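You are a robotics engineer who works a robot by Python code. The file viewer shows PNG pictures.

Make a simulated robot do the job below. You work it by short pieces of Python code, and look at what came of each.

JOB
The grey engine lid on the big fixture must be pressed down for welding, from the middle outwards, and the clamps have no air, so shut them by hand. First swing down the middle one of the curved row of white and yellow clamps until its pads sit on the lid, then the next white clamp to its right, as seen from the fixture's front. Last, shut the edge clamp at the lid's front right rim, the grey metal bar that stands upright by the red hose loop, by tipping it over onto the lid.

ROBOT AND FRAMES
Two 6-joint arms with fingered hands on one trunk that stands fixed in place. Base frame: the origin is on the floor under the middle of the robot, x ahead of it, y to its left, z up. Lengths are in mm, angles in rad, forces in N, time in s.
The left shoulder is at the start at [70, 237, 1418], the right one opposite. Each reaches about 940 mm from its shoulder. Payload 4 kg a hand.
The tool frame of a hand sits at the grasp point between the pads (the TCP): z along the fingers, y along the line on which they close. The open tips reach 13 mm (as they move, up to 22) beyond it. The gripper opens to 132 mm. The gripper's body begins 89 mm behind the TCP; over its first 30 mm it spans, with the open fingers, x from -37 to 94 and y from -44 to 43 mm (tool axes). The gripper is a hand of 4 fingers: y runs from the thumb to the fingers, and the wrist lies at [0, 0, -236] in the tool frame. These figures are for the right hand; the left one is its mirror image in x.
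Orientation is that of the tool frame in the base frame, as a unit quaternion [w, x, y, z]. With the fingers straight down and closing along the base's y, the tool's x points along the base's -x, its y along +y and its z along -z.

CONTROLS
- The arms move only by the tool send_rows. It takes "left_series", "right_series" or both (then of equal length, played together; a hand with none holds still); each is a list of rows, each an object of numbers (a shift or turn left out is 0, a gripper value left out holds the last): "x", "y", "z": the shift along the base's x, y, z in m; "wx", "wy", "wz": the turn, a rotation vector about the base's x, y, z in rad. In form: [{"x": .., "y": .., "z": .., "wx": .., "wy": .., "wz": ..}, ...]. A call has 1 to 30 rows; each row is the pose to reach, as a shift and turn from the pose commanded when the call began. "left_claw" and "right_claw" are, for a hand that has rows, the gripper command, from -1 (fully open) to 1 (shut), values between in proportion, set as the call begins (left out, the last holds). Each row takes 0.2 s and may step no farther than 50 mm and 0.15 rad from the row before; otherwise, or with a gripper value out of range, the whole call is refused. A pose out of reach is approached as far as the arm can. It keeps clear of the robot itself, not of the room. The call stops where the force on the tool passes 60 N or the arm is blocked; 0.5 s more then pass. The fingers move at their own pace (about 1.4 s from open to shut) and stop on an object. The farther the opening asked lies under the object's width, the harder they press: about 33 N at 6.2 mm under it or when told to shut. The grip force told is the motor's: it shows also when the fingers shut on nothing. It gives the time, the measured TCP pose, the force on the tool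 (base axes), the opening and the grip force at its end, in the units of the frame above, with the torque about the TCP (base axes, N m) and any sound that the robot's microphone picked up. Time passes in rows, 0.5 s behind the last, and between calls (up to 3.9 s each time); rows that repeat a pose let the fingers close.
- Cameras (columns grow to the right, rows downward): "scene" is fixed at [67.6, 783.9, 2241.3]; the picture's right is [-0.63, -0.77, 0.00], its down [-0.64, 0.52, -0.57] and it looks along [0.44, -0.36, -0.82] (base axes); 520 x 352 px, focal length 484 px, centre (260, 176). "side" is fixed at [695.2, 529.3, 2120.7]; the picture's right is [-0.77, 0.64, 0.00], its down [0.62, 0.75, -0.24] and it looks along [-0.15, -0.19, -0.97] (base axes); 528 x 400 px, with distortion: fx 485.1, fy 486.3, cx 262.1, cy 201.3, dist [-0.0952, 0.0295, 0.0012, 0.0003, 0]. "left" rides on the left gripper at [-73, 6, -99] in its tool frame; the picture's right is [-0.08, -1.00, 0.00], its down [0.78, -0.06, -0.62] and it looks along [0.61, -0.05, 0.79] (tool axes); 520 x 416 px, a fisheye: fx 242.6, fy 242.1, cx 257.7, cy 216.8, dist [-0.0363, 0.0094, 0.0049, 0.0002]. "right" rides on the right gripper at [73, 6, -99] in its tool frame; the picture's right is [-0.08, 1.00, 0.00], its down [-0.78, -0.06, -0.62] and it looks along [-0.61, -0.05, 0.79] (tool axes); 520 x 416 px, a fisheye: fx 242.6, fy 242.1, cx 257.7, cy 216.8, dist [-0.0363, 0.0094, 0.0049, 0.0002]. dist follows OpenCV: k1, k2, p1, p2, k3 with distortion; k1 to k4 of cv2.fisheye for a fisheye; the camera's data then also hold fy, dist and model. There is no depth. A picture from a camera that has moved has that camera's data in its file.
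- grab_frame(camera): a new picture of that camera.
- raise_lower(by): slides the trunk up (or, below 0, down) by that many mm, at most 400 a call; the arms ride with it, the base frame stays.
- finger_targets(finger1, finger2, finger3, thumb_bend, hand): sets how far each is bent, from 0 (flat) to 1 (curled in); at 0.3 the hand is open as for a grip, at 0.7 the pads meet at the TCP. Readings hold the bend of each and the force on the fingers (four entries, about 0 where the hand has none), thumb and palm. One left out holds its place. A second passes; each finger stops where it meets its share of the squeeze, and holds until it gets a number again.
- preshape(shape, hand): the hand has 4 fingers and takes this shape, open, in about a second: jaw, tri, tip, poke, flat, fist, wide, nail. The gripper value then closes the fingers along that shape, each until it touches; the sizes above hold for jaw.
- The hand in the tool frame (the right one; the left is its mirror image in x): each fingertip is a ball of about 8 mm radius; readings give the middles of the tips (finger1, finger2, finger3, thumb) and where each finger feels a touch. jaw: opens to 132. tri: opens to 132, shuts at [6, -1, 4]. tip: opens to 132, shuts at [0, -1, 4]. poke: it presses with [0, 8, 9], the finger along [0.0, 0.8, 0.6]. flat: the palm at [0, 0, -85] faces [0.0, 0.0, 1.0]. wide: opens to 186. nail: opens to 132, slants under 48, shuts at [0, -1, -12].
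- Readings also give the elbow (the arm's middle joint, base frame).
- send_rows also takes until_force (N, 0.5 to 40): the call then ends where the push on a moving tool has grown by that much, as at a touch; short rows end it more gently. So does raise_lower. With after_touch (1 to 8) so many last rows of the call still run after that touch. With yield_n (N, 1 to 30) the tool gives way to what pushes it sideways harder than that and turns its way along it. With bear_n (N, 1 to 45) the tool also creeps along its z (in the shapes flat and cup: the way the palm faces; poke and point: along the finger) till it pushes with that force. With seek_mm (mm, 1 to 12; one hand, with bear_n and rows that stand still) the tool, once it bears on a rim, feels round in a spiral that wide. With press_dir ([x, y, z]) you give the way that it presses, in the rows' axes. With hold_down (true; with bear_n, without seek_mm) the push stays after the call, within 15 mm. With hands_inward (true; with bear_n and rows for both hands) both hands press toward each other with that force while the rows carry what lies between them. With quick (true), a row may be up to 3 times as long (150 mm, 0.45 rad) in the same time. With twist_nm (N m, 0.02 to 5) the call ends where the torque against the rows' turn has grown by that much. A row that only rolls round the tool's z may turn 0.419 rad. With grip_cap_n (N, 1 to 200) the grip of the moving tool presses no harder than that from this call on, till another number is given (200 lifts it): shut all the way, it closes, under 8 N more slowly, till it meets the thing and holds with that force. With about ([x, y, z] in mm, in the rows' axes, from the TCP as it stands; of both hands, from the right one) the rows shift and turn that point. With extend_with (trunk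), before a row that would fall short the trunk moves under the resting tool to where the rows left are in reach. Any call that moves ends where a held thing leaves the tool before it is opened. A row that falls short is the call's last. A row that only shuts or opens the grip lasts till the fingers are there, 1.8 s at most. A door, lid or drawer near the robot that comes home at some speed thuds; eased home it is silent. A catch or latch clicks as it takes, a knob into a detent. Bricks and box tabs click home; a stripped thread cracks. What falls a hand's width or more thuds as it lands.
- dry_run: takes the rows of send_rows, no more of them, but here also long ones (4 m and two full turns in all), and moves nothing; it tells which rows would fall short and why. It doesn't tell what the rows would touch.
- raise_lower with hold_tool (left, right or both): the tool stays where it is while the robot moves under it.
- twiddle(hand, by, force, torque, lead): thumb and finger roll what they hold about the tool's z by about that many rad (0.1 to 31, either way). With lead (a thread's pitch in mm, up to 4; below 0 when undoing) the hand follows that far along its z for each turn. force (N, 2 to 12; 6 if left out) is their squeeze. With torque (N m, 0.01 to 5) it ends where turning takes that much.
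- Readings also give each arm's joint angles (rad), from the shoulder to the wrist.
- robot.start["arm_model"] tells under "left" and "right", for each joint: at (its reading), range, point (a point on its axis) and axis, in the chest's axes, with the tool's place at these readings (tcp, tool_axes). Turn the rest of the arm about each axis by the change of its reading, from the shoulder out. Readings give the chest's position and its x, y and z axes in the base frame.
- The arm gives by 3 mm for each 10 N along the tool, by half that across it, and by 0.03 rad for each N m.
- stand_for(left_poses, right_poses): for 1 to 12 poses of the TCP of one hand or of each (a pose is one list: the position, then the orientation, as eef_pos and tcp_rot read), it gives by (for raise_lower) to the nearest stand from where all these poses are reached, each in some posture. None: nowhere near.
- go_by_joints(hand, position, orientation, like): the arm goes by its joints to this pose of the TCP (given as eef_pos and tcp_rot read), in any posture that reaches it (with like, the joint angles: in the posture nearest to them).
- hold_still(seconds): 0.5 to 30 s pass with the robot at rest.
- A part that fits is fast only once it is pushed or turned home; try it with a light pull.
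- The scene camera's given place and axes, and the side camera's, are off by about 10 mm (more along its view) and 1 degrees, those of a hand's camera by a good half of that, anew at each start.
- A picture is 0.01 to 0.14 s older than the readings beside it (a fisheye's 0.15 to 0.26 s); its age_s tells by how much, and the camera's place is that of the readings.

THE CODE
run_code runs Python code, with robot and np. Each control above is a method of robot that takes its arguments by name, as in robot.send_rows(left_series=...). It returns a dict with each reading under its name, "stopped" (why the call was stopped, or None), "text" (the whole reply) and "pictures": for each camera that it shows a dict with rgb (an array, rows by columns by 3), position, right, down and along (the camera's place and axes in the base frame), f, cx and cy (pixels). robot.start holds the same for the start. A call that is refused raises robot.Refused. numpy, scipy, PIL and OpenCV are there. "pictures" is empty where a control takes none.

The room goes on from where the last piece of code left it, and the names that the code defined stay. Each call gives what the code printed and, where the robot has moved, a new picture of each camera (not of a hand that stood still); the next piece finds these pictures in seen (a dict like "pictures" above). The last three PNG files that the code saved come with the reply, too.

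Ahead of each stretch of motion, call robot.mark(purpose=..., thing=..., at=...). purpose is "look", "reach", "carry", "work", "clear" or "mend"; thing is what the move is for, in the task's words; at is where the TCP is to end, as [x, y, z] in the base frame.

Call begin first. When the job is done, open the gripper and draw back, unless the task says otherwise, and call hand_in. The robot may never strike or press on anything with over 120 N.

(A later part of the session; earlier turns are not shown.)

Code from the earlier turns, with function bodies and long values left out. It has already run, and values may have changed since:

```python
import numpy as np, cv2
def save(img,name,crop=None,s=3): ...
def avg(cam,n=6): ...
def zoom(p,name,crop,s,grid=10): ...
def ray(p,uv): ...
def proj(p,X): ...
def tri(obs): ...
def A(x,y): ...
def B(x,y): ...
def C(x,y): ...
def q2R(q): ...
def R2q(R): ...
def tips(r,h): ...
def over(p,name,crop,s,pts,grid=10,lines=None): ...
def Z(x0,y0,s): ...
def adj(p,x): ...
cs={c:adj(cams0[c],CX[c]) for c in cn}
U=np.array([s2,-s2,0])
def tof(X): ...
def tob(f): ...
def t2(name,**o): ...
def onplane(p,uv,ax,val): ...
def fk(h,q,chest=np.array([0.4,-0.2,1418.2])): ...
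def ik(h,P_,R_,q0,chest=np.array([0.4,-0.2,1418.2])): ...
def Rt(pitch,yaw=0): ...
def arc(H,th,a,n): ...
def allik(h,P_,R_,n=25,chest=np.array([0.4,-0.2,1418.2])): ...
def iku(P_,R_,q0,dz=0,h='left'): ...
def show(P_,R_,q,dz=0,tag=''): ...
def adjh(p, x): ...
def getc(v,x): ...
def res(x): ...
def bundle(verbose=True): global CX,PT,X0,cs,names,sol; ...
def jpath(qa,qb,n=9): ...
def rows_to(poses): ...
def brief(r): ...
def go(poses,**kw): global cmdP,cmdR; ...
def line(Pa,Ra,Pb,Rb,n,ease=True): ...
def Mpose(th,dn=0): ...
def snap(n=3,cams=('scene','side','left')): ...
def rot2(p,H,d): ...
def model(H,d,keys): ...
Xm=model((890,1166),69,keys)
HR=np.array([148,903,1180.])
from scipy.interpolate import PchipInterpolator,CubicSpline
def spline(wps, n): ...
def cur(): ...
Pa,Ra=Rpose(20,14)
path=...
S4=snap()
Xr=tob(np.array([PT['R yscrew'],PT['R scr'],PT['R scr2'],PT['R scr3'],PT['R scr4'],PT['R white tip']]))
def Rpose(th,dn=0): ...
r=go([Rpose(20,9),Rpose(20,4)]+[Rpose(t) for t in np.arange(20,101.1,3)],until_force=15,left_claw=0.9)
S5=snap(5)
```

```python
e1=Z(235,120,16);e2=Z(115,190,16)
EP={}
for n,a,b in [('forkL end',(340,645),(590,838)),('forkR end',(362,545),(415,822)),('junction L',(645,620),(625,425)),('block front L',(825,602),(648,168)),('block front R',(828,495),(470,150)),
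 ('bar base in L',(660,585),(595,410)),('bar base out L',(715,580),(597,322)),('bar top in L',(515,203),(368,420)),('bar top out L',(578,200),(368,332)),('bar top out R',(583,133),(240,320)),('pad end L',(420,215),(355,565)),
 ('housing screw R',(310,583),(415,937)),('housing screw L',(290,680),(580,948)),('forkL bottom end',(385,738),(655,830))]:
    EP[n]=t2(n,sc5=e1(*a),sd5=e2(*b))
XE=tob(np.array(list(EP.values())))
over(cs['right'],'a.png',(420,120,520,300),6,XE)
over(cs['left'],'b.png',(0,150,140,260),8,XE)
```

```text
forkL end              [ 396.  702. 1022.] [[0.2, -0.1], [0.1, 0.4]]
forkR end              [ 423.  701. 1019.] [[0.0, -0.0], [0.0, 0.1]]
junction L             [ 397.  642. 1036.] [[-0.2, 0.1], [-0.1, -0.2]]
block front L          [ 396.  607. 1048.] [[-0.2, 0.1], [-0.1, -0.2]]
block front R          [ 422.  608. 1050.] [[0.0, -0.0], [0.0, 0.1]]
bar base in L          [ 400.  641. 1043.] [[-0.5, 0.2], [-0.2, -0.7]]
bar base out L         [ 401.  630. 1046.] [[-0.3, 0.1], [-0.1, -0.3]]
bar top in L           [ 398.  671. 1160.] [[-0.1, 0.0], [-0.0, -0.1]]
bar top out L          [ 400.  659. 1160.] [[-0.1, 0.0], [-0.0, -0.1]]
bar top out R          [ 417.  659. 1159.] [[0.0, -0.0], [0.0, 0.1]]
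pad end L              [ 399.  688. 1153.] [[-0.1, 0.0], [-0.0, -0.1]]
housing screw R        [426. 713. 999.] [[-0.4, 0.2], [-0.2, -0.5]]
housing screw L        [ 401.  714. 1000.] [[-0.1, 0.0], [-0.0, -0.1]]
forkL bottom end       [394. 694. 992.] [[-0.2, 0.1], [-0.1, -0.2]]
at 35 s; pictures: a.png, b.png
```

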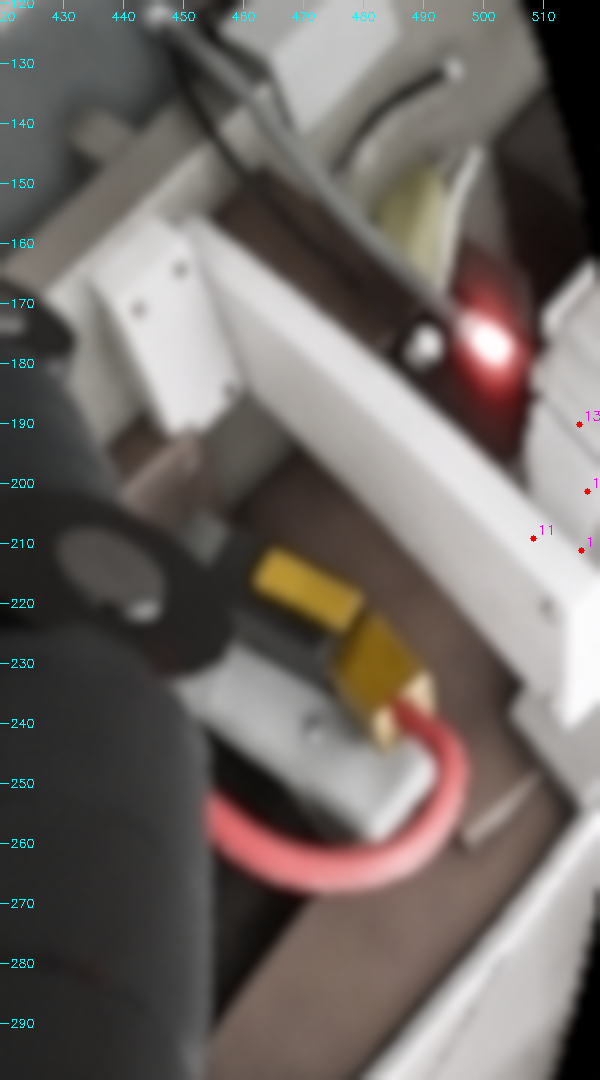

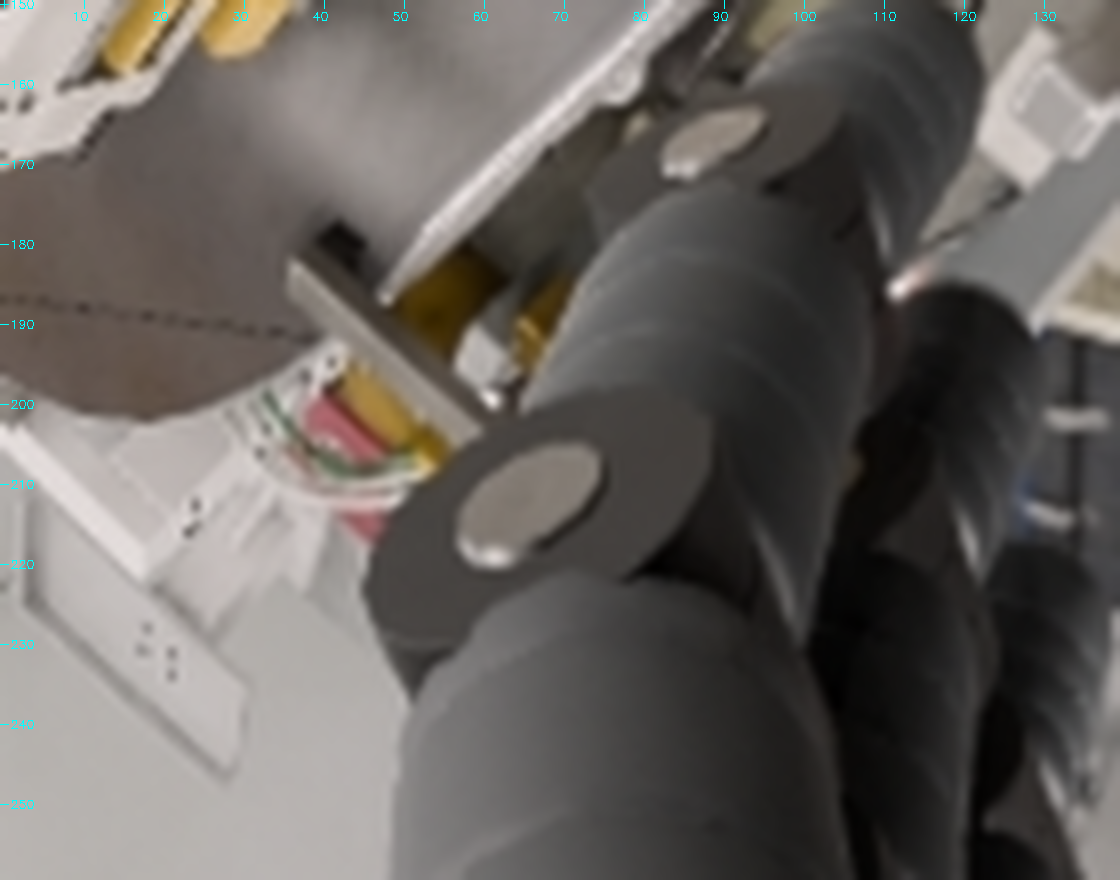

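```python
HE=np.array([408,685,1010.])
def Epose(ph,dm=0):
    s=(ph-14.5)/75.5; t=np.radians(ph); b=110+12*s; m=62.7+16+dm
    P_=np.array([HE[0],HE[1]+b*np.sin(t)-m*np.cos(t),HE[2]+b*np.cos(t)+m*np.sin(t)])
    return P_,Rt(43+12*s,-27+5*s)
Pa,Ra=Epose(14.5,14)
path=spline([cur(),(118,790,1090,26,-1),(160,725,1125,32,-8),(260,655,1150,39,-19),(350,622,1148,42,-25),list(Pa)+[43,-27]],16)
q=np.array(r['left_joint angles'])
for P_,R_ in path:
    q=show(P_,R_,q,tag='cam '+str(np.round(tof(tob(P_)+R_@[-94,0,-95]))))
for ph in (14.5,30,50,70,90,102): q=show(*Epose(ph),q)
print(robot.dry_run(left_series=rows_to(path+[Epose(t) for t in np.arange(14.5,103,8)]))['text'])
```

```text
cam [ 210.  727. 1120.] [ 116.  814. 1081.] [ 0.21  0.31  0.    1.7  -0.53 -1.11  0.89] 0.0 elbow [-122.  367. 1092.]
cam [ 210.  710. 1128.] [ 117.  797. 1087.] [ 0.19  0.3   0.    1.77 -0.5  -1.16  0.85] 0.0 elbow [-125.  360. 1088.]
cam [ 213.  690. 1139.] [ 122.  777. 1096.] [ 0.17  0.28  0.    1.85 -0.47 -1.22  0.8 ] 0.0 elbow [-125.  352. 1085.]
cam [ 221.  667. 1153.] [ 132.  757. 1107.] [ 0.17  0.25  0.    1.92 -0.44 -1.27  0.73] 0.0 elbow [-118.  344. 1082.]
cam [ 233.  645. 1167.] [ 149.  736. 1119.] [ 0.18  0.21  0.    1.97 -0.42 -1.33  0.64] 0.0 elbow [-103.  336. 1079.]
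cam [ 250.  622. 1181.] [ 170.  716. 1130.] [ 0.21  0.14  0.    2.01 -0.41 -1.38  0.55] 0.0 elbow [ -80.  326. 1078.]
cam [ 269.  601. 1193.] [ 193.  697. 1138.] [ 0.24  0.06  0.    2.03 -0.41 -1.42  0.46] 0.0 elbow [ -53.  314. 1078.]
cam [ 290.  581. 1202.] [ 219.  679. 1145.] [ 0.27 -0.02  0.    2.03 -0.43 -1.45  0.37] 0.0 elbow [ -23.  299. 1081.]
cam [ 313.  563. 1208.] [ 246.  662. 1149.] [ 0.3  -0.11  0.    2.02 -0.47 -1.46  0.3 ] 0.0 elbow [   7.  284. 1088.]
cam [ 337.  546. 1211.] [ 275.  647. 1151.] [ 0.33 -0.2   0.    1.98 -0.5  -1.45  0.24] 0.0 elbow [  33.  268. 1096.]
cam [ 362.  532. 1213.] [ 302.  635. 1151.] [ 0.36 -0.27  0.    1.94 -0.54 -1.44  0.21] 0.0 elbow [  56.  255. 1106.]
cam [ 386.  523. 1213.] [ 329.  626. 1150.] [ 0.38 -0.32  0.    1.88 -0.57 -1.42  0.19] 0.0 elbow [  73.  247. 1115.]
cam [ 409.  518. 1211.] [ 354.  622. 1148.] [ 0.42 -0.36  0.    1.81 -0.59 -1.4   0.19] 0.0 elbow [  87.  245. 1124.]
cam [ 430.  517. 1209.] [ 376.  621. 1145.] [ 0.45 -0.37  0.    1.74 -0.6  -1.37  0.21] 0.0 elbow [  97.  248. 1132.]
cam [ 447.  517. 1206.] [ 394.  622. 1142.] [ 0.48 -0.38  0.    1.68 -0.61 -1.35  0.23] 0.0 elbow [ 105.  252. 1138.]
cam [ 460.  518. 1204.] [ 408.  623. 1140.] [ 0.51 -0.38  0.    1.63 -0.61 -1.34  0.25] 0.0 elbow [ 111.  256. 1144.]
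 [ 408.  636. 1136.] [ 0.53 -0.34  0.    1.59 -0.58 -1.33  0.27] 0.0 elbow [ 107.  271. 1143.]
 [ 408.  673. 1147.] [ 0.64 -0.25  0.    1.49 -0.49 -1.39  0.3 ] 0.0 elbow [ 109.  319. 1159.]
 [ 408.  723. 1145.] [ 0.77 -0.14  0.    1.3  -0.38 -1.4   0.35] 0.0 elbow [ 109.  371. 1185.]
 [ 408.  770. 1125.] [ 0.89 -0.06  0.    1.05 -0.3  -1.32  0.4 ] 0.0 elbow [ 108.  411. 1217.]
 [ 408.  807. 1089.] [ 1.02 -0.01  0.    0.71 -0.26 -1.17  0.44] 0.0 elbow [ 113.  442. 1259.]
 [ 408.  823. 1061.] [ 1.17  0.01  0.    0.34 -0.26 -0.99  0.49] 0.0 elbow [ 123.  461. 1309.]
left hand would fall short: row 10, 11, 12, 13, 14, 15, 16, 17, 18, 19 (row 10: the arm would meet the robot's body; short by 5.0 mm and 0.0 rad; another posture of the arm reaches the last pose; with extend_with the robot looks for a place from which the rows are in reach)
left fingertips at the last pose, as now bent (base frame): [[894.0, 281.0, 1062.0], [882.0, 300.0, 1061.0], [877.0, 323.0, 1062.0], [867.0, 294.0, 1050.0]]
at 35 s; pictures: scene, side
```

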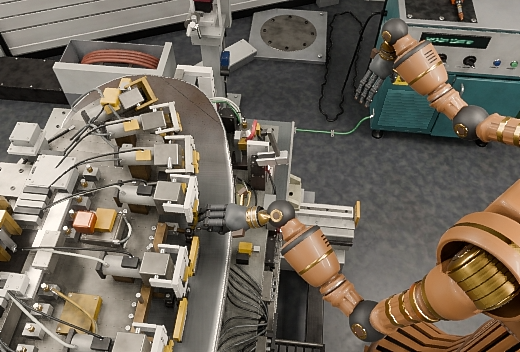

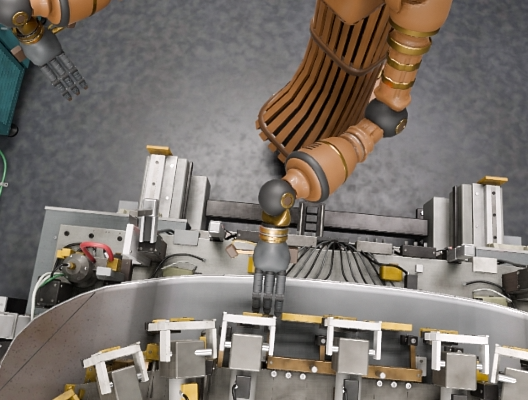

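```python
r5=r
Rh=q2R(r['left_tcp_rot']);Ph=np.array(r['left_eef_pos'])
for n,uv,xp in [('DIP',(185,160),-33),('PIP',(117,200),-34),('tDIP',(302,215),-11),('tPIP',(360,257),-12)]:
    o,d=ray(S5['left'],uv); o=Rh.T@(o-Ph); d=Rh.T@d; print(n,np.round(o+d*(xp-o[0])/d[0]))
import re
for pi,yw in [(43,-40),(43,-48),(43,-55),(52,-35),(52,-42),(52,-50),(60,-30),(60,-40),(60,-50)]:
    P_=np.array([408,626,1142.])
    pa=spline([cur(),(160,725,1125,32,-8),(280,670,1150,pi-5,yw+6),list(P_)+[pi,yw]],10)
    t=robot.dry_run(left_series=rows_to(pa))['text'].split('\n')[0]
    q,e=iku(tob(P_),Rt(pi,yw),[.5,-.3,0,1.6,-.5,-1.3,.2])
    print(pi,yw,np.round(q,2),t[:150])
```

```text
DIP [-33.  22. -19.]
PIP [-34.  36. -47.]
tDIP [-11. -25. -19.]
tPIP [-12. -43. -43.]
43 -40 [ 0.5  -0.28  0.    1.69 -0.34 -1.36  0.04] left hand would fall short: row 9, 10 (row 9: the arm would meet the robot's body; short by 4.0 mm and 0.0 rad; the last pose is in reach with the tru
43 -48 [ 0.5  -0.22  0.    1.71 -0.17 -1.38 -0.07] every row is in reach
43 -55 [ 0.5  -0.15  0.    1.71 -0.02 -1.4  -0.16] every row is in reach
52 -35 [ 0.61 -0.28  0.    1.58 -0.39 -1.54  0.14] left hand would fall short: row 10 (row 10: the arm would meet the robot's body; short by 10.0 mm and 0.0 rad; the last pose is in reach with the trun
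52 -42 [ 0.6  -0.24  0.    1.61 -0.27 -1.54  0.03] every row is in reach
52 -50 [ 0.6  -0.19  0.    1.62 -0.13 -1.56 -0.08] every row is in reach
60 -30 [ 0.71 -0.27  0.    1.46 -0.39 -1.67  0.24] every row is in reach
60 -40 [ 0.7  -0.22  0.    1.5  -0.27 -1.68  0.09] every row is in reach
60 -50 [ 0.7  -0.18  0.    1.51 -0.13 -1.69 -0.06] every row is in reach
at 35 s; pictures: scene, side
```

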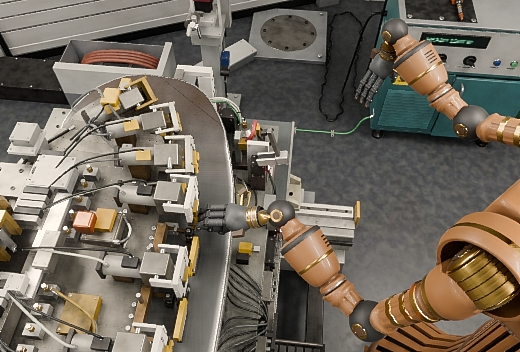

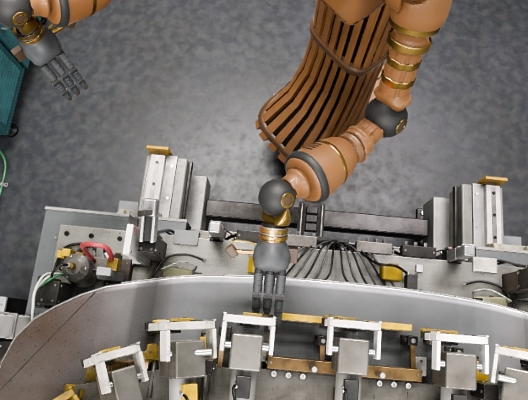

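```python
def Re(pitch,yaw):
    z=Rt(pitch,yaw)[:,2]; x=-(U-(U@z)*z); x/=np.linalg.norm(x); return np.stack([x,np.cross(z,x),z],1)
def Epose(ph,dm=0):
    s=(ph-14.5)/75.5; t=np.radians(ph); b=112+11*s; m=62.7+19.5-1.5*s+dm
    P_=np.array([HE[0],HE[1]+b*np.sin(t)-m*np.cos(t),HE[2]+b*np.cos(t)+m*np.sin(t)])
    return P_,Re(58-4*s,-40+16*min(s,1))
def spline2(wps,n,Rf):
    w=np.array(wps,float); d=np.r_[0,np.cumsum(np.linalg.norm(np.diff(w[:,:3],axis=0),axis=1))]
    f=CubicSpline(d,w,bc_type='natural'); out=[]
    for i in range(1,n+1):
        s=i/n; s=0.45*s+0.55*(3*s*s-2*s**3); x=f(s*d[-1]); out.append((x[:3],Rf(x[3],x[4])))
    return out
Pa,Ra=Epose(14.5,13)
path=spline2([cur(),(119,790,1090,27,-1),(162,728,1122,37,-11),(260,660,1148,50,-28),(350,625,1148,56,-38),list(Pa)+[58,-40]],17,Re)
q=np.array(r5['left_joint angles'])
for P_,R_ in path:
    q=show(P_,R_,q,tag='cam '+str(np.round(tof(tob(P_)+R_@[-94,0,-95]))))
for ph in (14.5,30,50,70,90,102): q=show(*Epose(ph),q)
print(robot.dry_run(left_series=rows_to(path+[Epose(t) for t in np.arange(14.5,103,8)]))['text'])
```

```text
cam [ 210.  729. 1120.] [ 116.  815. 1081.] [ 0.22  0.31  0.    1.7  -0.52 -1.11  0.88] 0.0 elbow [-121.  368. 1092.]
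cam [ 211.  713. 1128.] [ 117.  799. 1086.] [ 0.2   0.3   0.    1.76 -0.49 -1.17  0.85] 0.0 elbow [-124.  362. 1090.]
cam [ 213.  695. 1140.] [ 122.  781. 1094.] [ 0.19  0.29  0.    1.83 -0.45 -1.23  0.81] 0.0 elbow [-124.  357. 1087.]
cam [ 219.  676. 1155.] [ 131.  763. 1103.] [ 0.19  0.28  0.    1.9  -0.39 -1.3   0.76] 0.0 elbow [-121.  354. 1086.]
cam [ 229.  657. 1172.] [ 146.  744. 1113.] [ 0.2   0.26  0.    1.95 -0.32 -1.37  0.71] 0.0 elbow [-111.  353. 1086.]
cam [ 243.  640. 1191.] [ 165.  725. 1123.] [ 0.24  0.23  0.    1.99 -0.26 -1.45  0.67] 0.0 elbow [ -96.  354. 1087.]
cam [ 259.  624. 1208.] [ 187.  707. 1132.] [ 0.28  0.19  0.    2.01 -0.21 -1.53  0.64] 0.0 elbow [ -74.  354. 1089.]
cam [ 278.  611. 1222.] [ 210.  690. 1139.] [ 0.33  0.13  0.    2.   -0.19 -1.6   0.61] 0.0 elbow [ -49.  352. 1092.]
cam [ 299.  599. 1234.] [ 235.  675. 1145.] [ 0.38  0.07  0.    1.98 -0.18 -1.66  0.6 ] 0.0 elbow [ -22.  348. 1098.]
cam [ 321.  589. 1244.] [ 260.  660. 1148.] [ 0.42  0.01  0.    1.95 -0.18 -1.7   0.6 ] 0.0 elbow [   5.  343. 1105.]
cam [ 345.  581. 1250.] [ 286.  647. 1150.] [ 0.47 -0.05  0.    1.91 -0.2  -1.72  0.6 ] 0.0 elbow [  29.  336. 1113.]
cam [ 368.  574. 1254.] [ 312.  636. 1150.] [ 0.5  -0.11  0.    1.85 -0.22 -1.73  0.61] 0.0 elbow [  51.  330. 1122.]
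cam [ 392.  569. 1255.] [ 336.  628. 1149.] [ 0.54 -0.16  0.    1.79 -0.24 -1.72  0.62] 0.0 elbow [  69.  325. 1131.]
cam [ 414.  567. 1255.] [ 359.  624. 1147.] [ 0.58 -0.19  0.    1.72 -0.26 -1.71  0.64] 0.0 elbow [  84.  323. 1141.]
cam [ 434.  567. 1254.] [ 379.  622. 1145.] [ 0.61 -0.22  0.    1.65 -0.27 -1.69  0.66] 0.0 elbow [  97.  323. 1150.]
cam [ 451.  568. 1253.] [ 395.  621. 1144.] [ 0.64 -0.23  0.    1.59 -0.28 -1.67  0.68] 0.0 elbow [ 106.  324. 1158.]
cam [ 464.  568. 1252.] [ 408.  621. 1142.] [ 0.67 -0.24  0.    1.54 -0.29 -1.65  0.7 ] 0.0 elbow [ 113.  325. 1165.]
 [ 408.  633. 1139.] [ 0.68 -0.21  0.    1.5  -0.26 -1.63  0.7 ] 0.0 elbow [ 110.  336. 1167.]
 [ 408.  671. 1150.] [ 0.76 -0.16  0.    1.41 -0.23 -1.6   0.71] 0.0 elbow [ 110.  366. 1183.]
 [ 408.  722. 1148.] [ 0.84 -0.09  0.    1.24 -0.2  -1.5   0.7 ] 0.0 elbow [ 107.  398. 1204.]
 [ 408.  770. 1127.] [ 0.92 -0.03  0.    1.02 -0.2  -1.36  0.71] 0.0 elbow [ 106.  423. 1226.]
 [ 408.  808. 1091.] [ 1.   -0.01  0.    0.75 -0.24 -1.17  0.74] 0.0 elbow [ 109.  440. 1251.]
 [ 408.  824. 1063.] [ 1.05  0.01  0.    0.57 -0.24 -1.02  0.77] 0.0 elbow [ 111.  450. 1268.]
every row is in reach
left fingertips at the last pose, as now bent (base frame): [[898.0, 287.0, 1068.0], [882.0, 303.0, 1063.0], [872.0, 324.0, 1059.0], [870.0, 291.0, 1052.0]]
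at 35 s; pictures: scene, side
```

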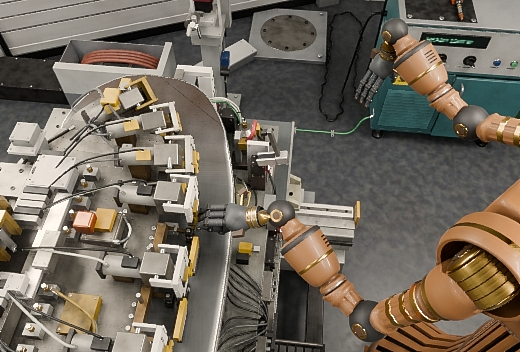

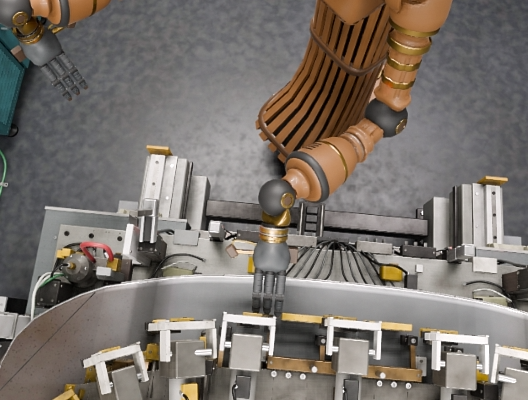

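```python
Pa,Ra=Epose(14.5,16)
path=spline2([cur(),(119,790,1090,27,-1),(162,728,1122,37,-11),(260,656,1148,50,-29),(350,619,1148,56,-39),list(Pa)+[58,-40]],17,Re)
t=robot.dry_run(left_series=rows_to(path))['text']; print(t)
if t.startswith('every'):
    robot.mark(purpose='reach',thing='edge clamp bar',at=tob(Pa).tolist())
    r=go(path)
    robot.grab_frame(camera='left')
    S6=snap()
    over(S6['left'],'a.png',(120,0,520,340),3,XE)
    T6=tips(r,'left')
    over(S6['side'],'b.png',(90,160,190,270),10,np.vstack([T6,XE[[7,8,9]]]))
    over(S6['scene'],'c.png',(225,85,325,195),10,np.vstack([T6,XE[[7,8,9]]]))
```

```text
every row is in reach
left fingertips at the last pose, as now bent (base frame): [[751.0, 141.0, 1151.0], [736.0, 157.0, 1143.0], [727.0, 177.0, 1136.0], [723.0, 144.0, 1135.0]]
t 40.0 stopped None tcp [ 407.9  624.9 1142.2] pitch 57.5 yaw -39.8 F [ 0.3 -0.1  0. ] ff [0.1, 0.0, 0.0, 0.1, 0.0, 0.0] q [0.667, -0.241, 0.0, 1.534, -0.29, -1.639, 0.696]
   tips [[-22.6, 10.5, 5.1], [-0.2, 12.0, 4.6], [22.6, 11.0, 5.9], [0.4, -12.1, 3.3]] chest [-0.3, -0.9, 1419.5]
    ["left joints allow a turn about the tool's z of: [3.665, -2.269]"]
at 40 s; pictures: scene, left, side, a.png, b.png, c.png
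```

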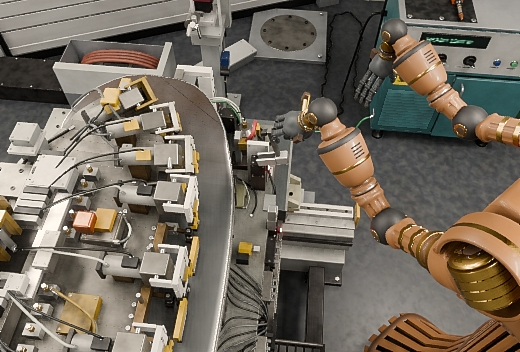

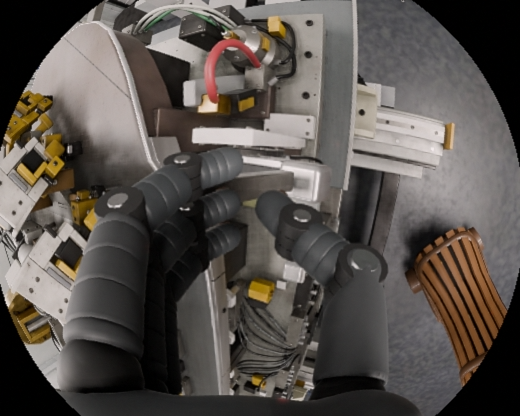

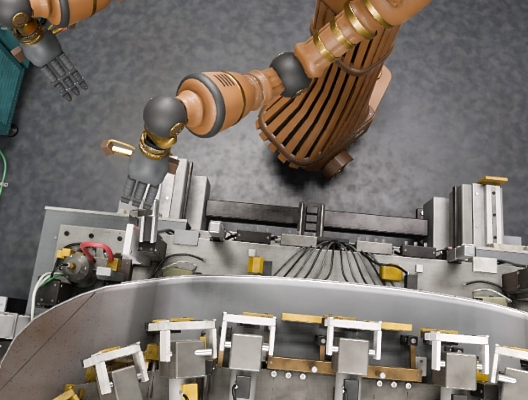

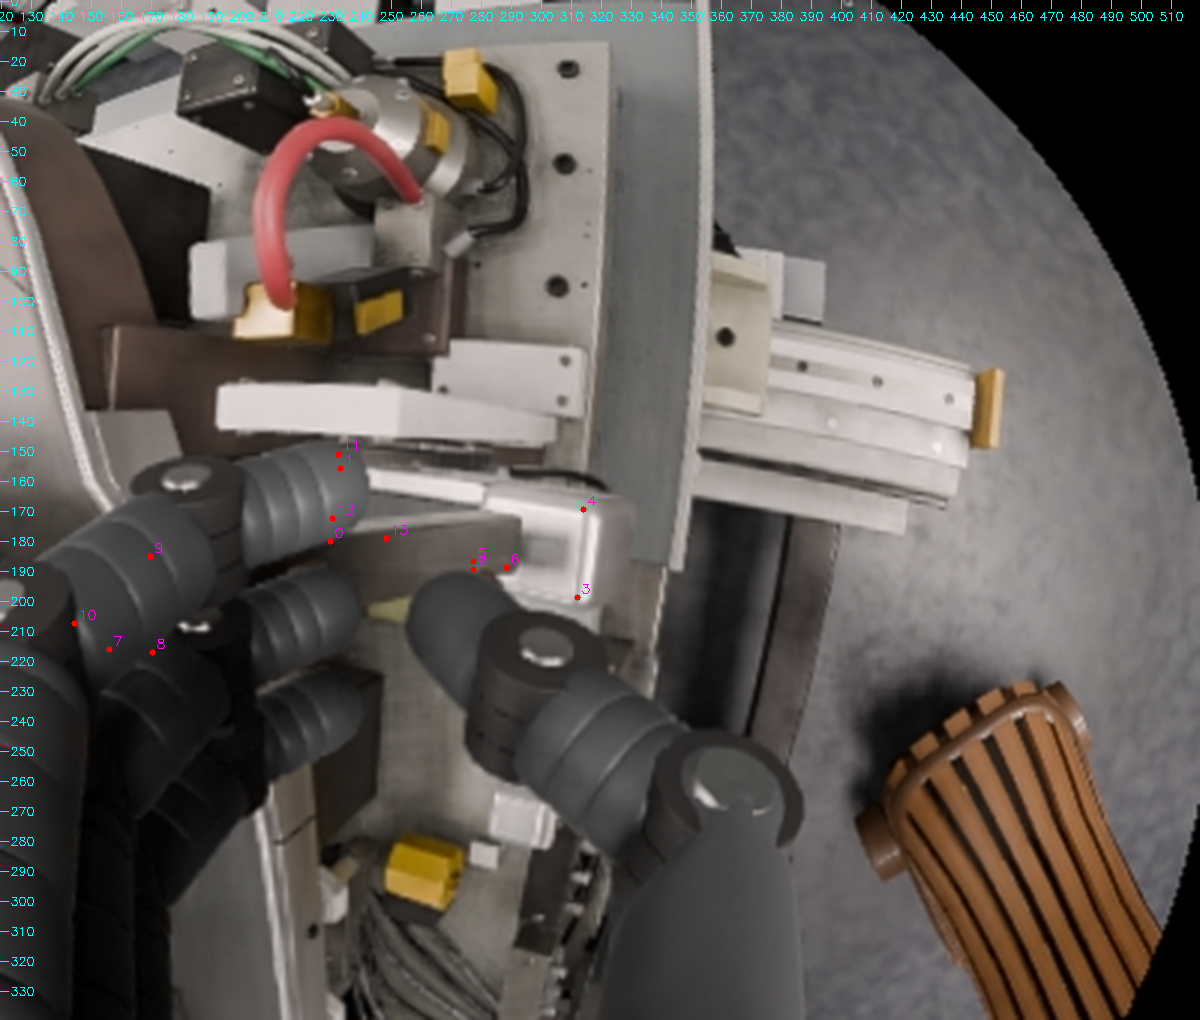

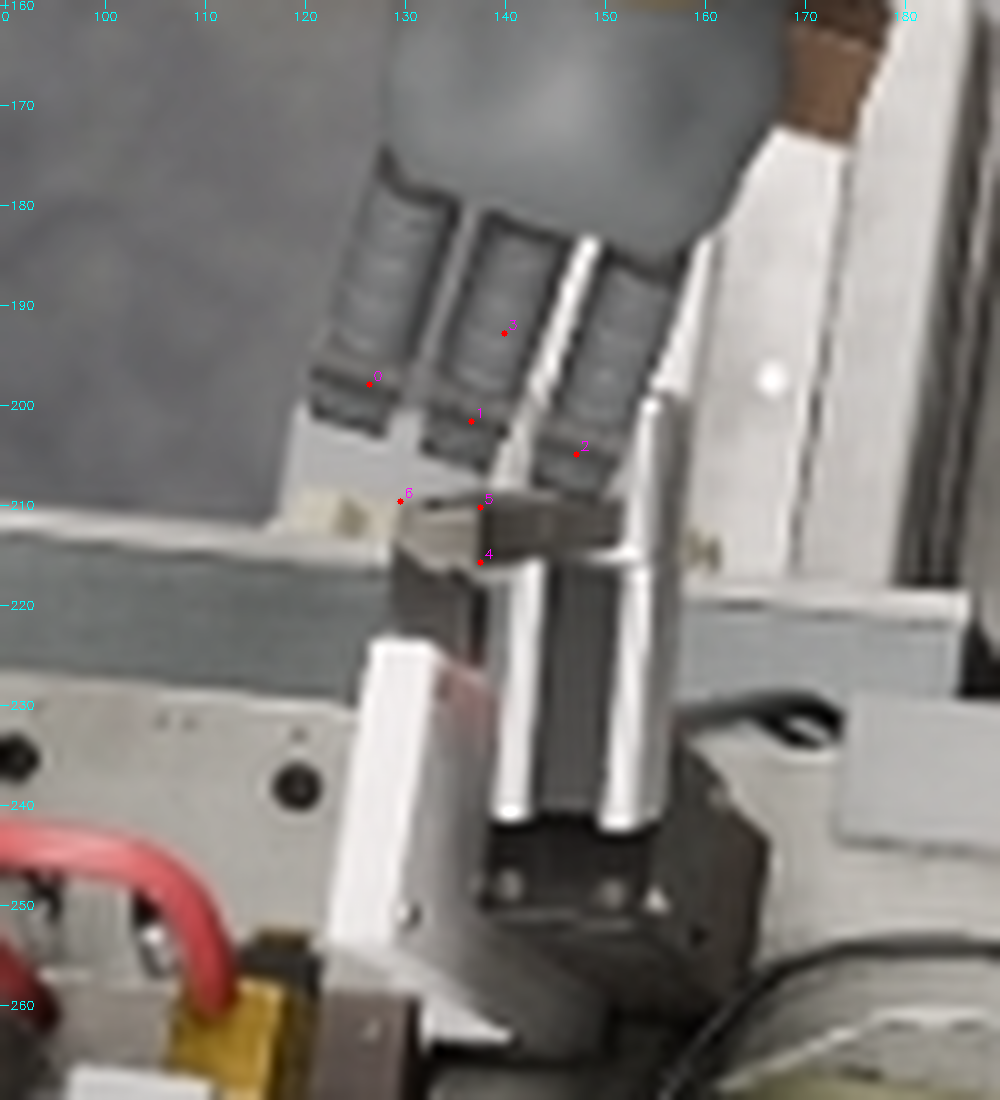

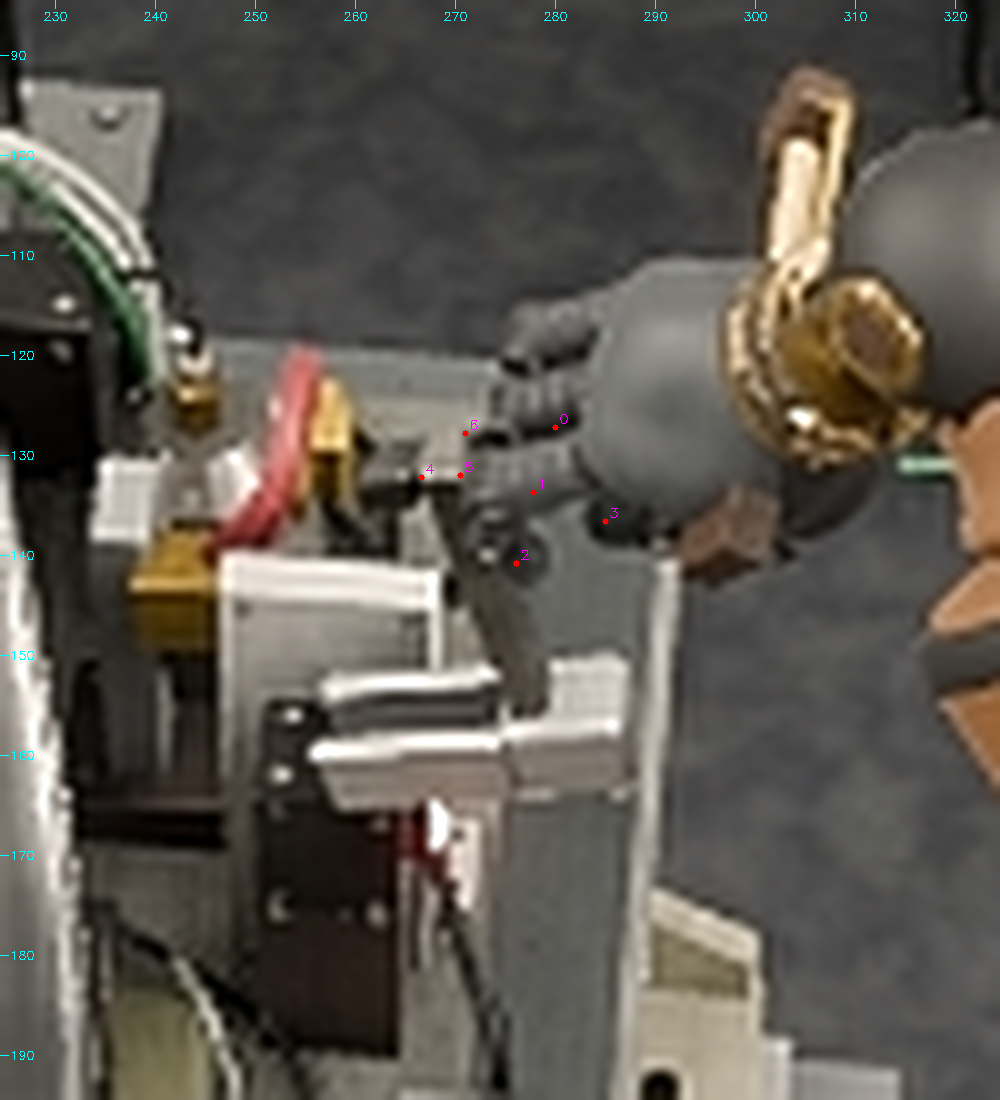

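```python
cmdP=np.array(r['left_eef_pos'],float); cmdR=q2R(r['left_tcp_rot'])
HE=np.array([409,685,1010.])
robot.mark(purpose='work',thing='edge clamp bar',at=tob(Epose(90)[0]).tolist())
r=go([Epose(14.5,4)]+[Epose(t) for t in np.arange(15,102.1,3.2)],until_force=15)
print(r['left_touch'])
```

```text
t 49.5 stopped stopped in row 28 (left hand): the force on the tool changed by as much as was asked; the commanded pose now lies on the row's line, as far along as the tool got tcp [ 411.5  812.8 1101.4] pitch 52.8 yaw -24.2 F [ 0.4  3.9 11. ] ff [0.1, 0.0, 0.0, 0.0, 10.6, 0.1] q [1.021, -0.005, 0.0, 0.73, -0.243, -1.148, 0.747]
   tips [[-22.6, 10.5, 5.1], [0.1, 11.2, 5.1], [22.6, 11.0, 5.9], [-0.3, -11.4, 2.5]] chest [-2.5, -0.0, 1418.7]
    ["left joints allow a turn about the tool's z of: [3.665, -2.269]", 'heard: click', "stopped in row 28 (left hand): the force on the tool changed by as much as was asked; the commanded pose now lies on the row's line, as far along as the tool got"]
[None, None, None, [6.2, -12.2, 14.2]]
at 50 s; pictures: scene, left, side
```

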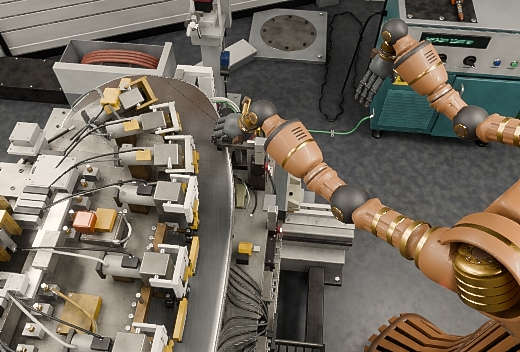

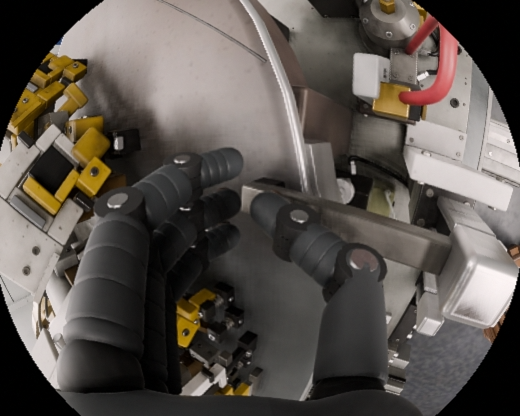

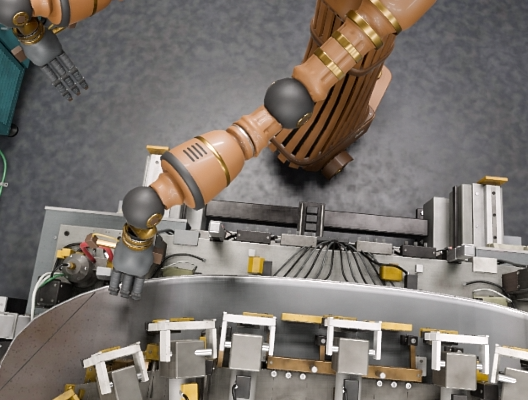

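```python
S7=snap(4)
zoom(S7['left'],'a.png',(200,120,520,340),4)
cmdP=np.array(r['left_eef_pos'],float); cmdR=q2R(r['left_tcp_rot'])
back=spline2([cur(),(408,800,1140,52,-24),(370,730,1200,51,-26),(290,620,1240,48,-32)],12,Re)
q=np.array(r['left_joint angles'])
for P_,R_ in back[1::2]: q=show(P_,R_,q)
print(robot.dry_run(left_series=rows_to(back))['text'])
```

```text
[ 409.  803. 1133.] [ 0.99 -0.02  0.    0.88 -0.25 -1.26  0.72] 0.0 elbow [ 110.  436. 1248.]
 [ 396.  776. 1171.] [ 0.92 -0.04  0.    1.13 -0.26 -1.42  0.68] 0.0 elbow [ 107.  422. 1226.]
 [ 370.  729. 1200.] [ 0.81 -0.07  0.    1.44 -0.28 -1.59  0.63] 0.0 elbow [  98.  397. 1195.]
 [ 338.  683. 1220.] [ 0.71 -0.11  0.    1.7  -0.3  -1.73  0.57] 0.0 elbow [  89.  370. 1168.]
 [ 309.  645. 1233.] [ 0.62 -0.14  0.    1.91 -0.31 -1.82  0.52] 0.0 elbow [  82.  346. 1149.]
 [ 290.  620. 1240.] [ 0.57 -0.17  0.    2.04 -0.33 -1.87  0.48] 0.0 elbow [  79.  329. 1139.]
every row is in reach
left fingertips at the last pose, as now bent (base frame): [[664.0, 221.0, 1240.0], [652.0, 240.0, 1234.0], [641.0, 258.0, 1227.0], [638.0, 227.0, 1222.0]]
at 50 s; pictures: scene, side, a.png
```

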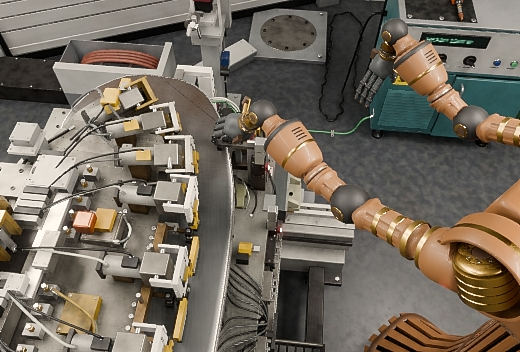

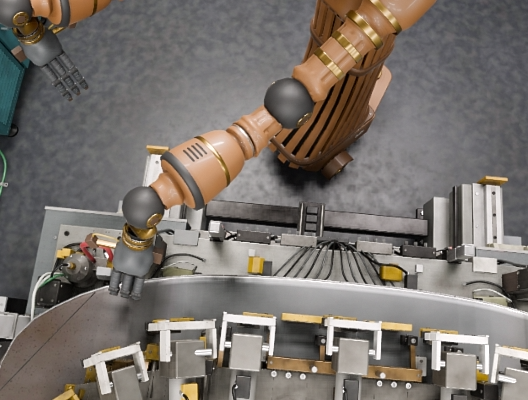

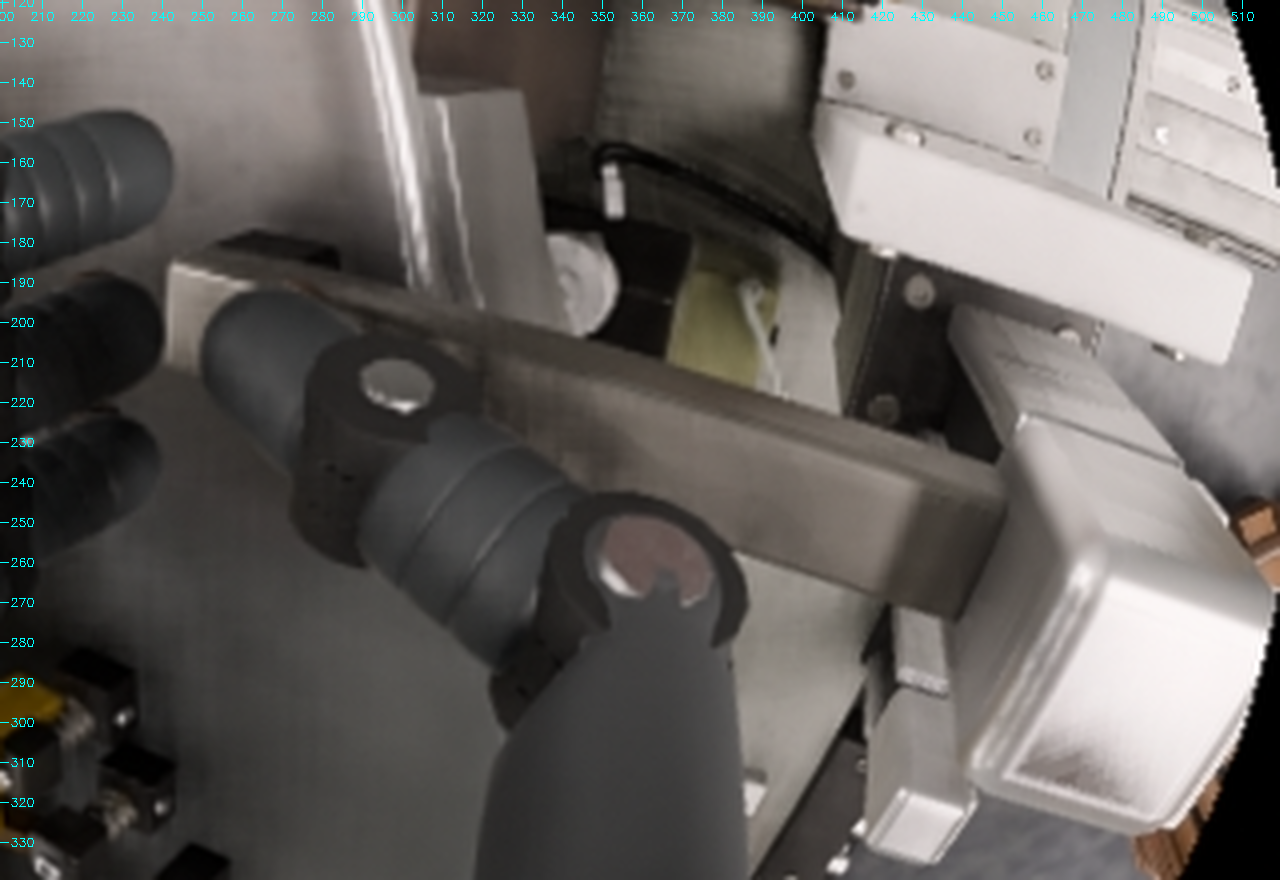

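```python
back=spline2([cur(),(409,803,1150,52,-24),(372,735,1215,50,-26),(290,620,1250,46,-32)],12,Re)
robot.mark(purpose='clear',thing='edge clamp bar',at=tob(back[-1][0]).tolist())
r=go(back,left_claw=-1.0)
S8=snap(4)
zoom(S8['scene'],'a.png',(130,100,300,352),5)
zoom(S8['side'],'b.png',(60,200,500,400),3)
zoom(S8['left'],'c.png',(0,0,400,340),3)
```

```text
t 52.5 stopped None tcp [ 290.6  618.7 1241.4] pitch 47.2 yaw -32.0 F [ 0.2 -0.1 -0.3] ff [0.0, 0.0, 0.1, 0.0, 0.0, 0.0] q [0.562, -0.178, 0.0, 2.047, -0.342, -1.85, 0.463]
   tips [[-22.6, 73.7, 5.1], [0.4, 74.2, 5.5], [22.4, 74.6, 5.2], [0.2, -76.5, 3.9]] chest [1.2, 0.0, 1419.2]
    ["left joints allow a turn about the tool's z of: [3.316, -2.443]"]
at 52 s; pictures: scene, left, side, a.png, b.png, c.png
```

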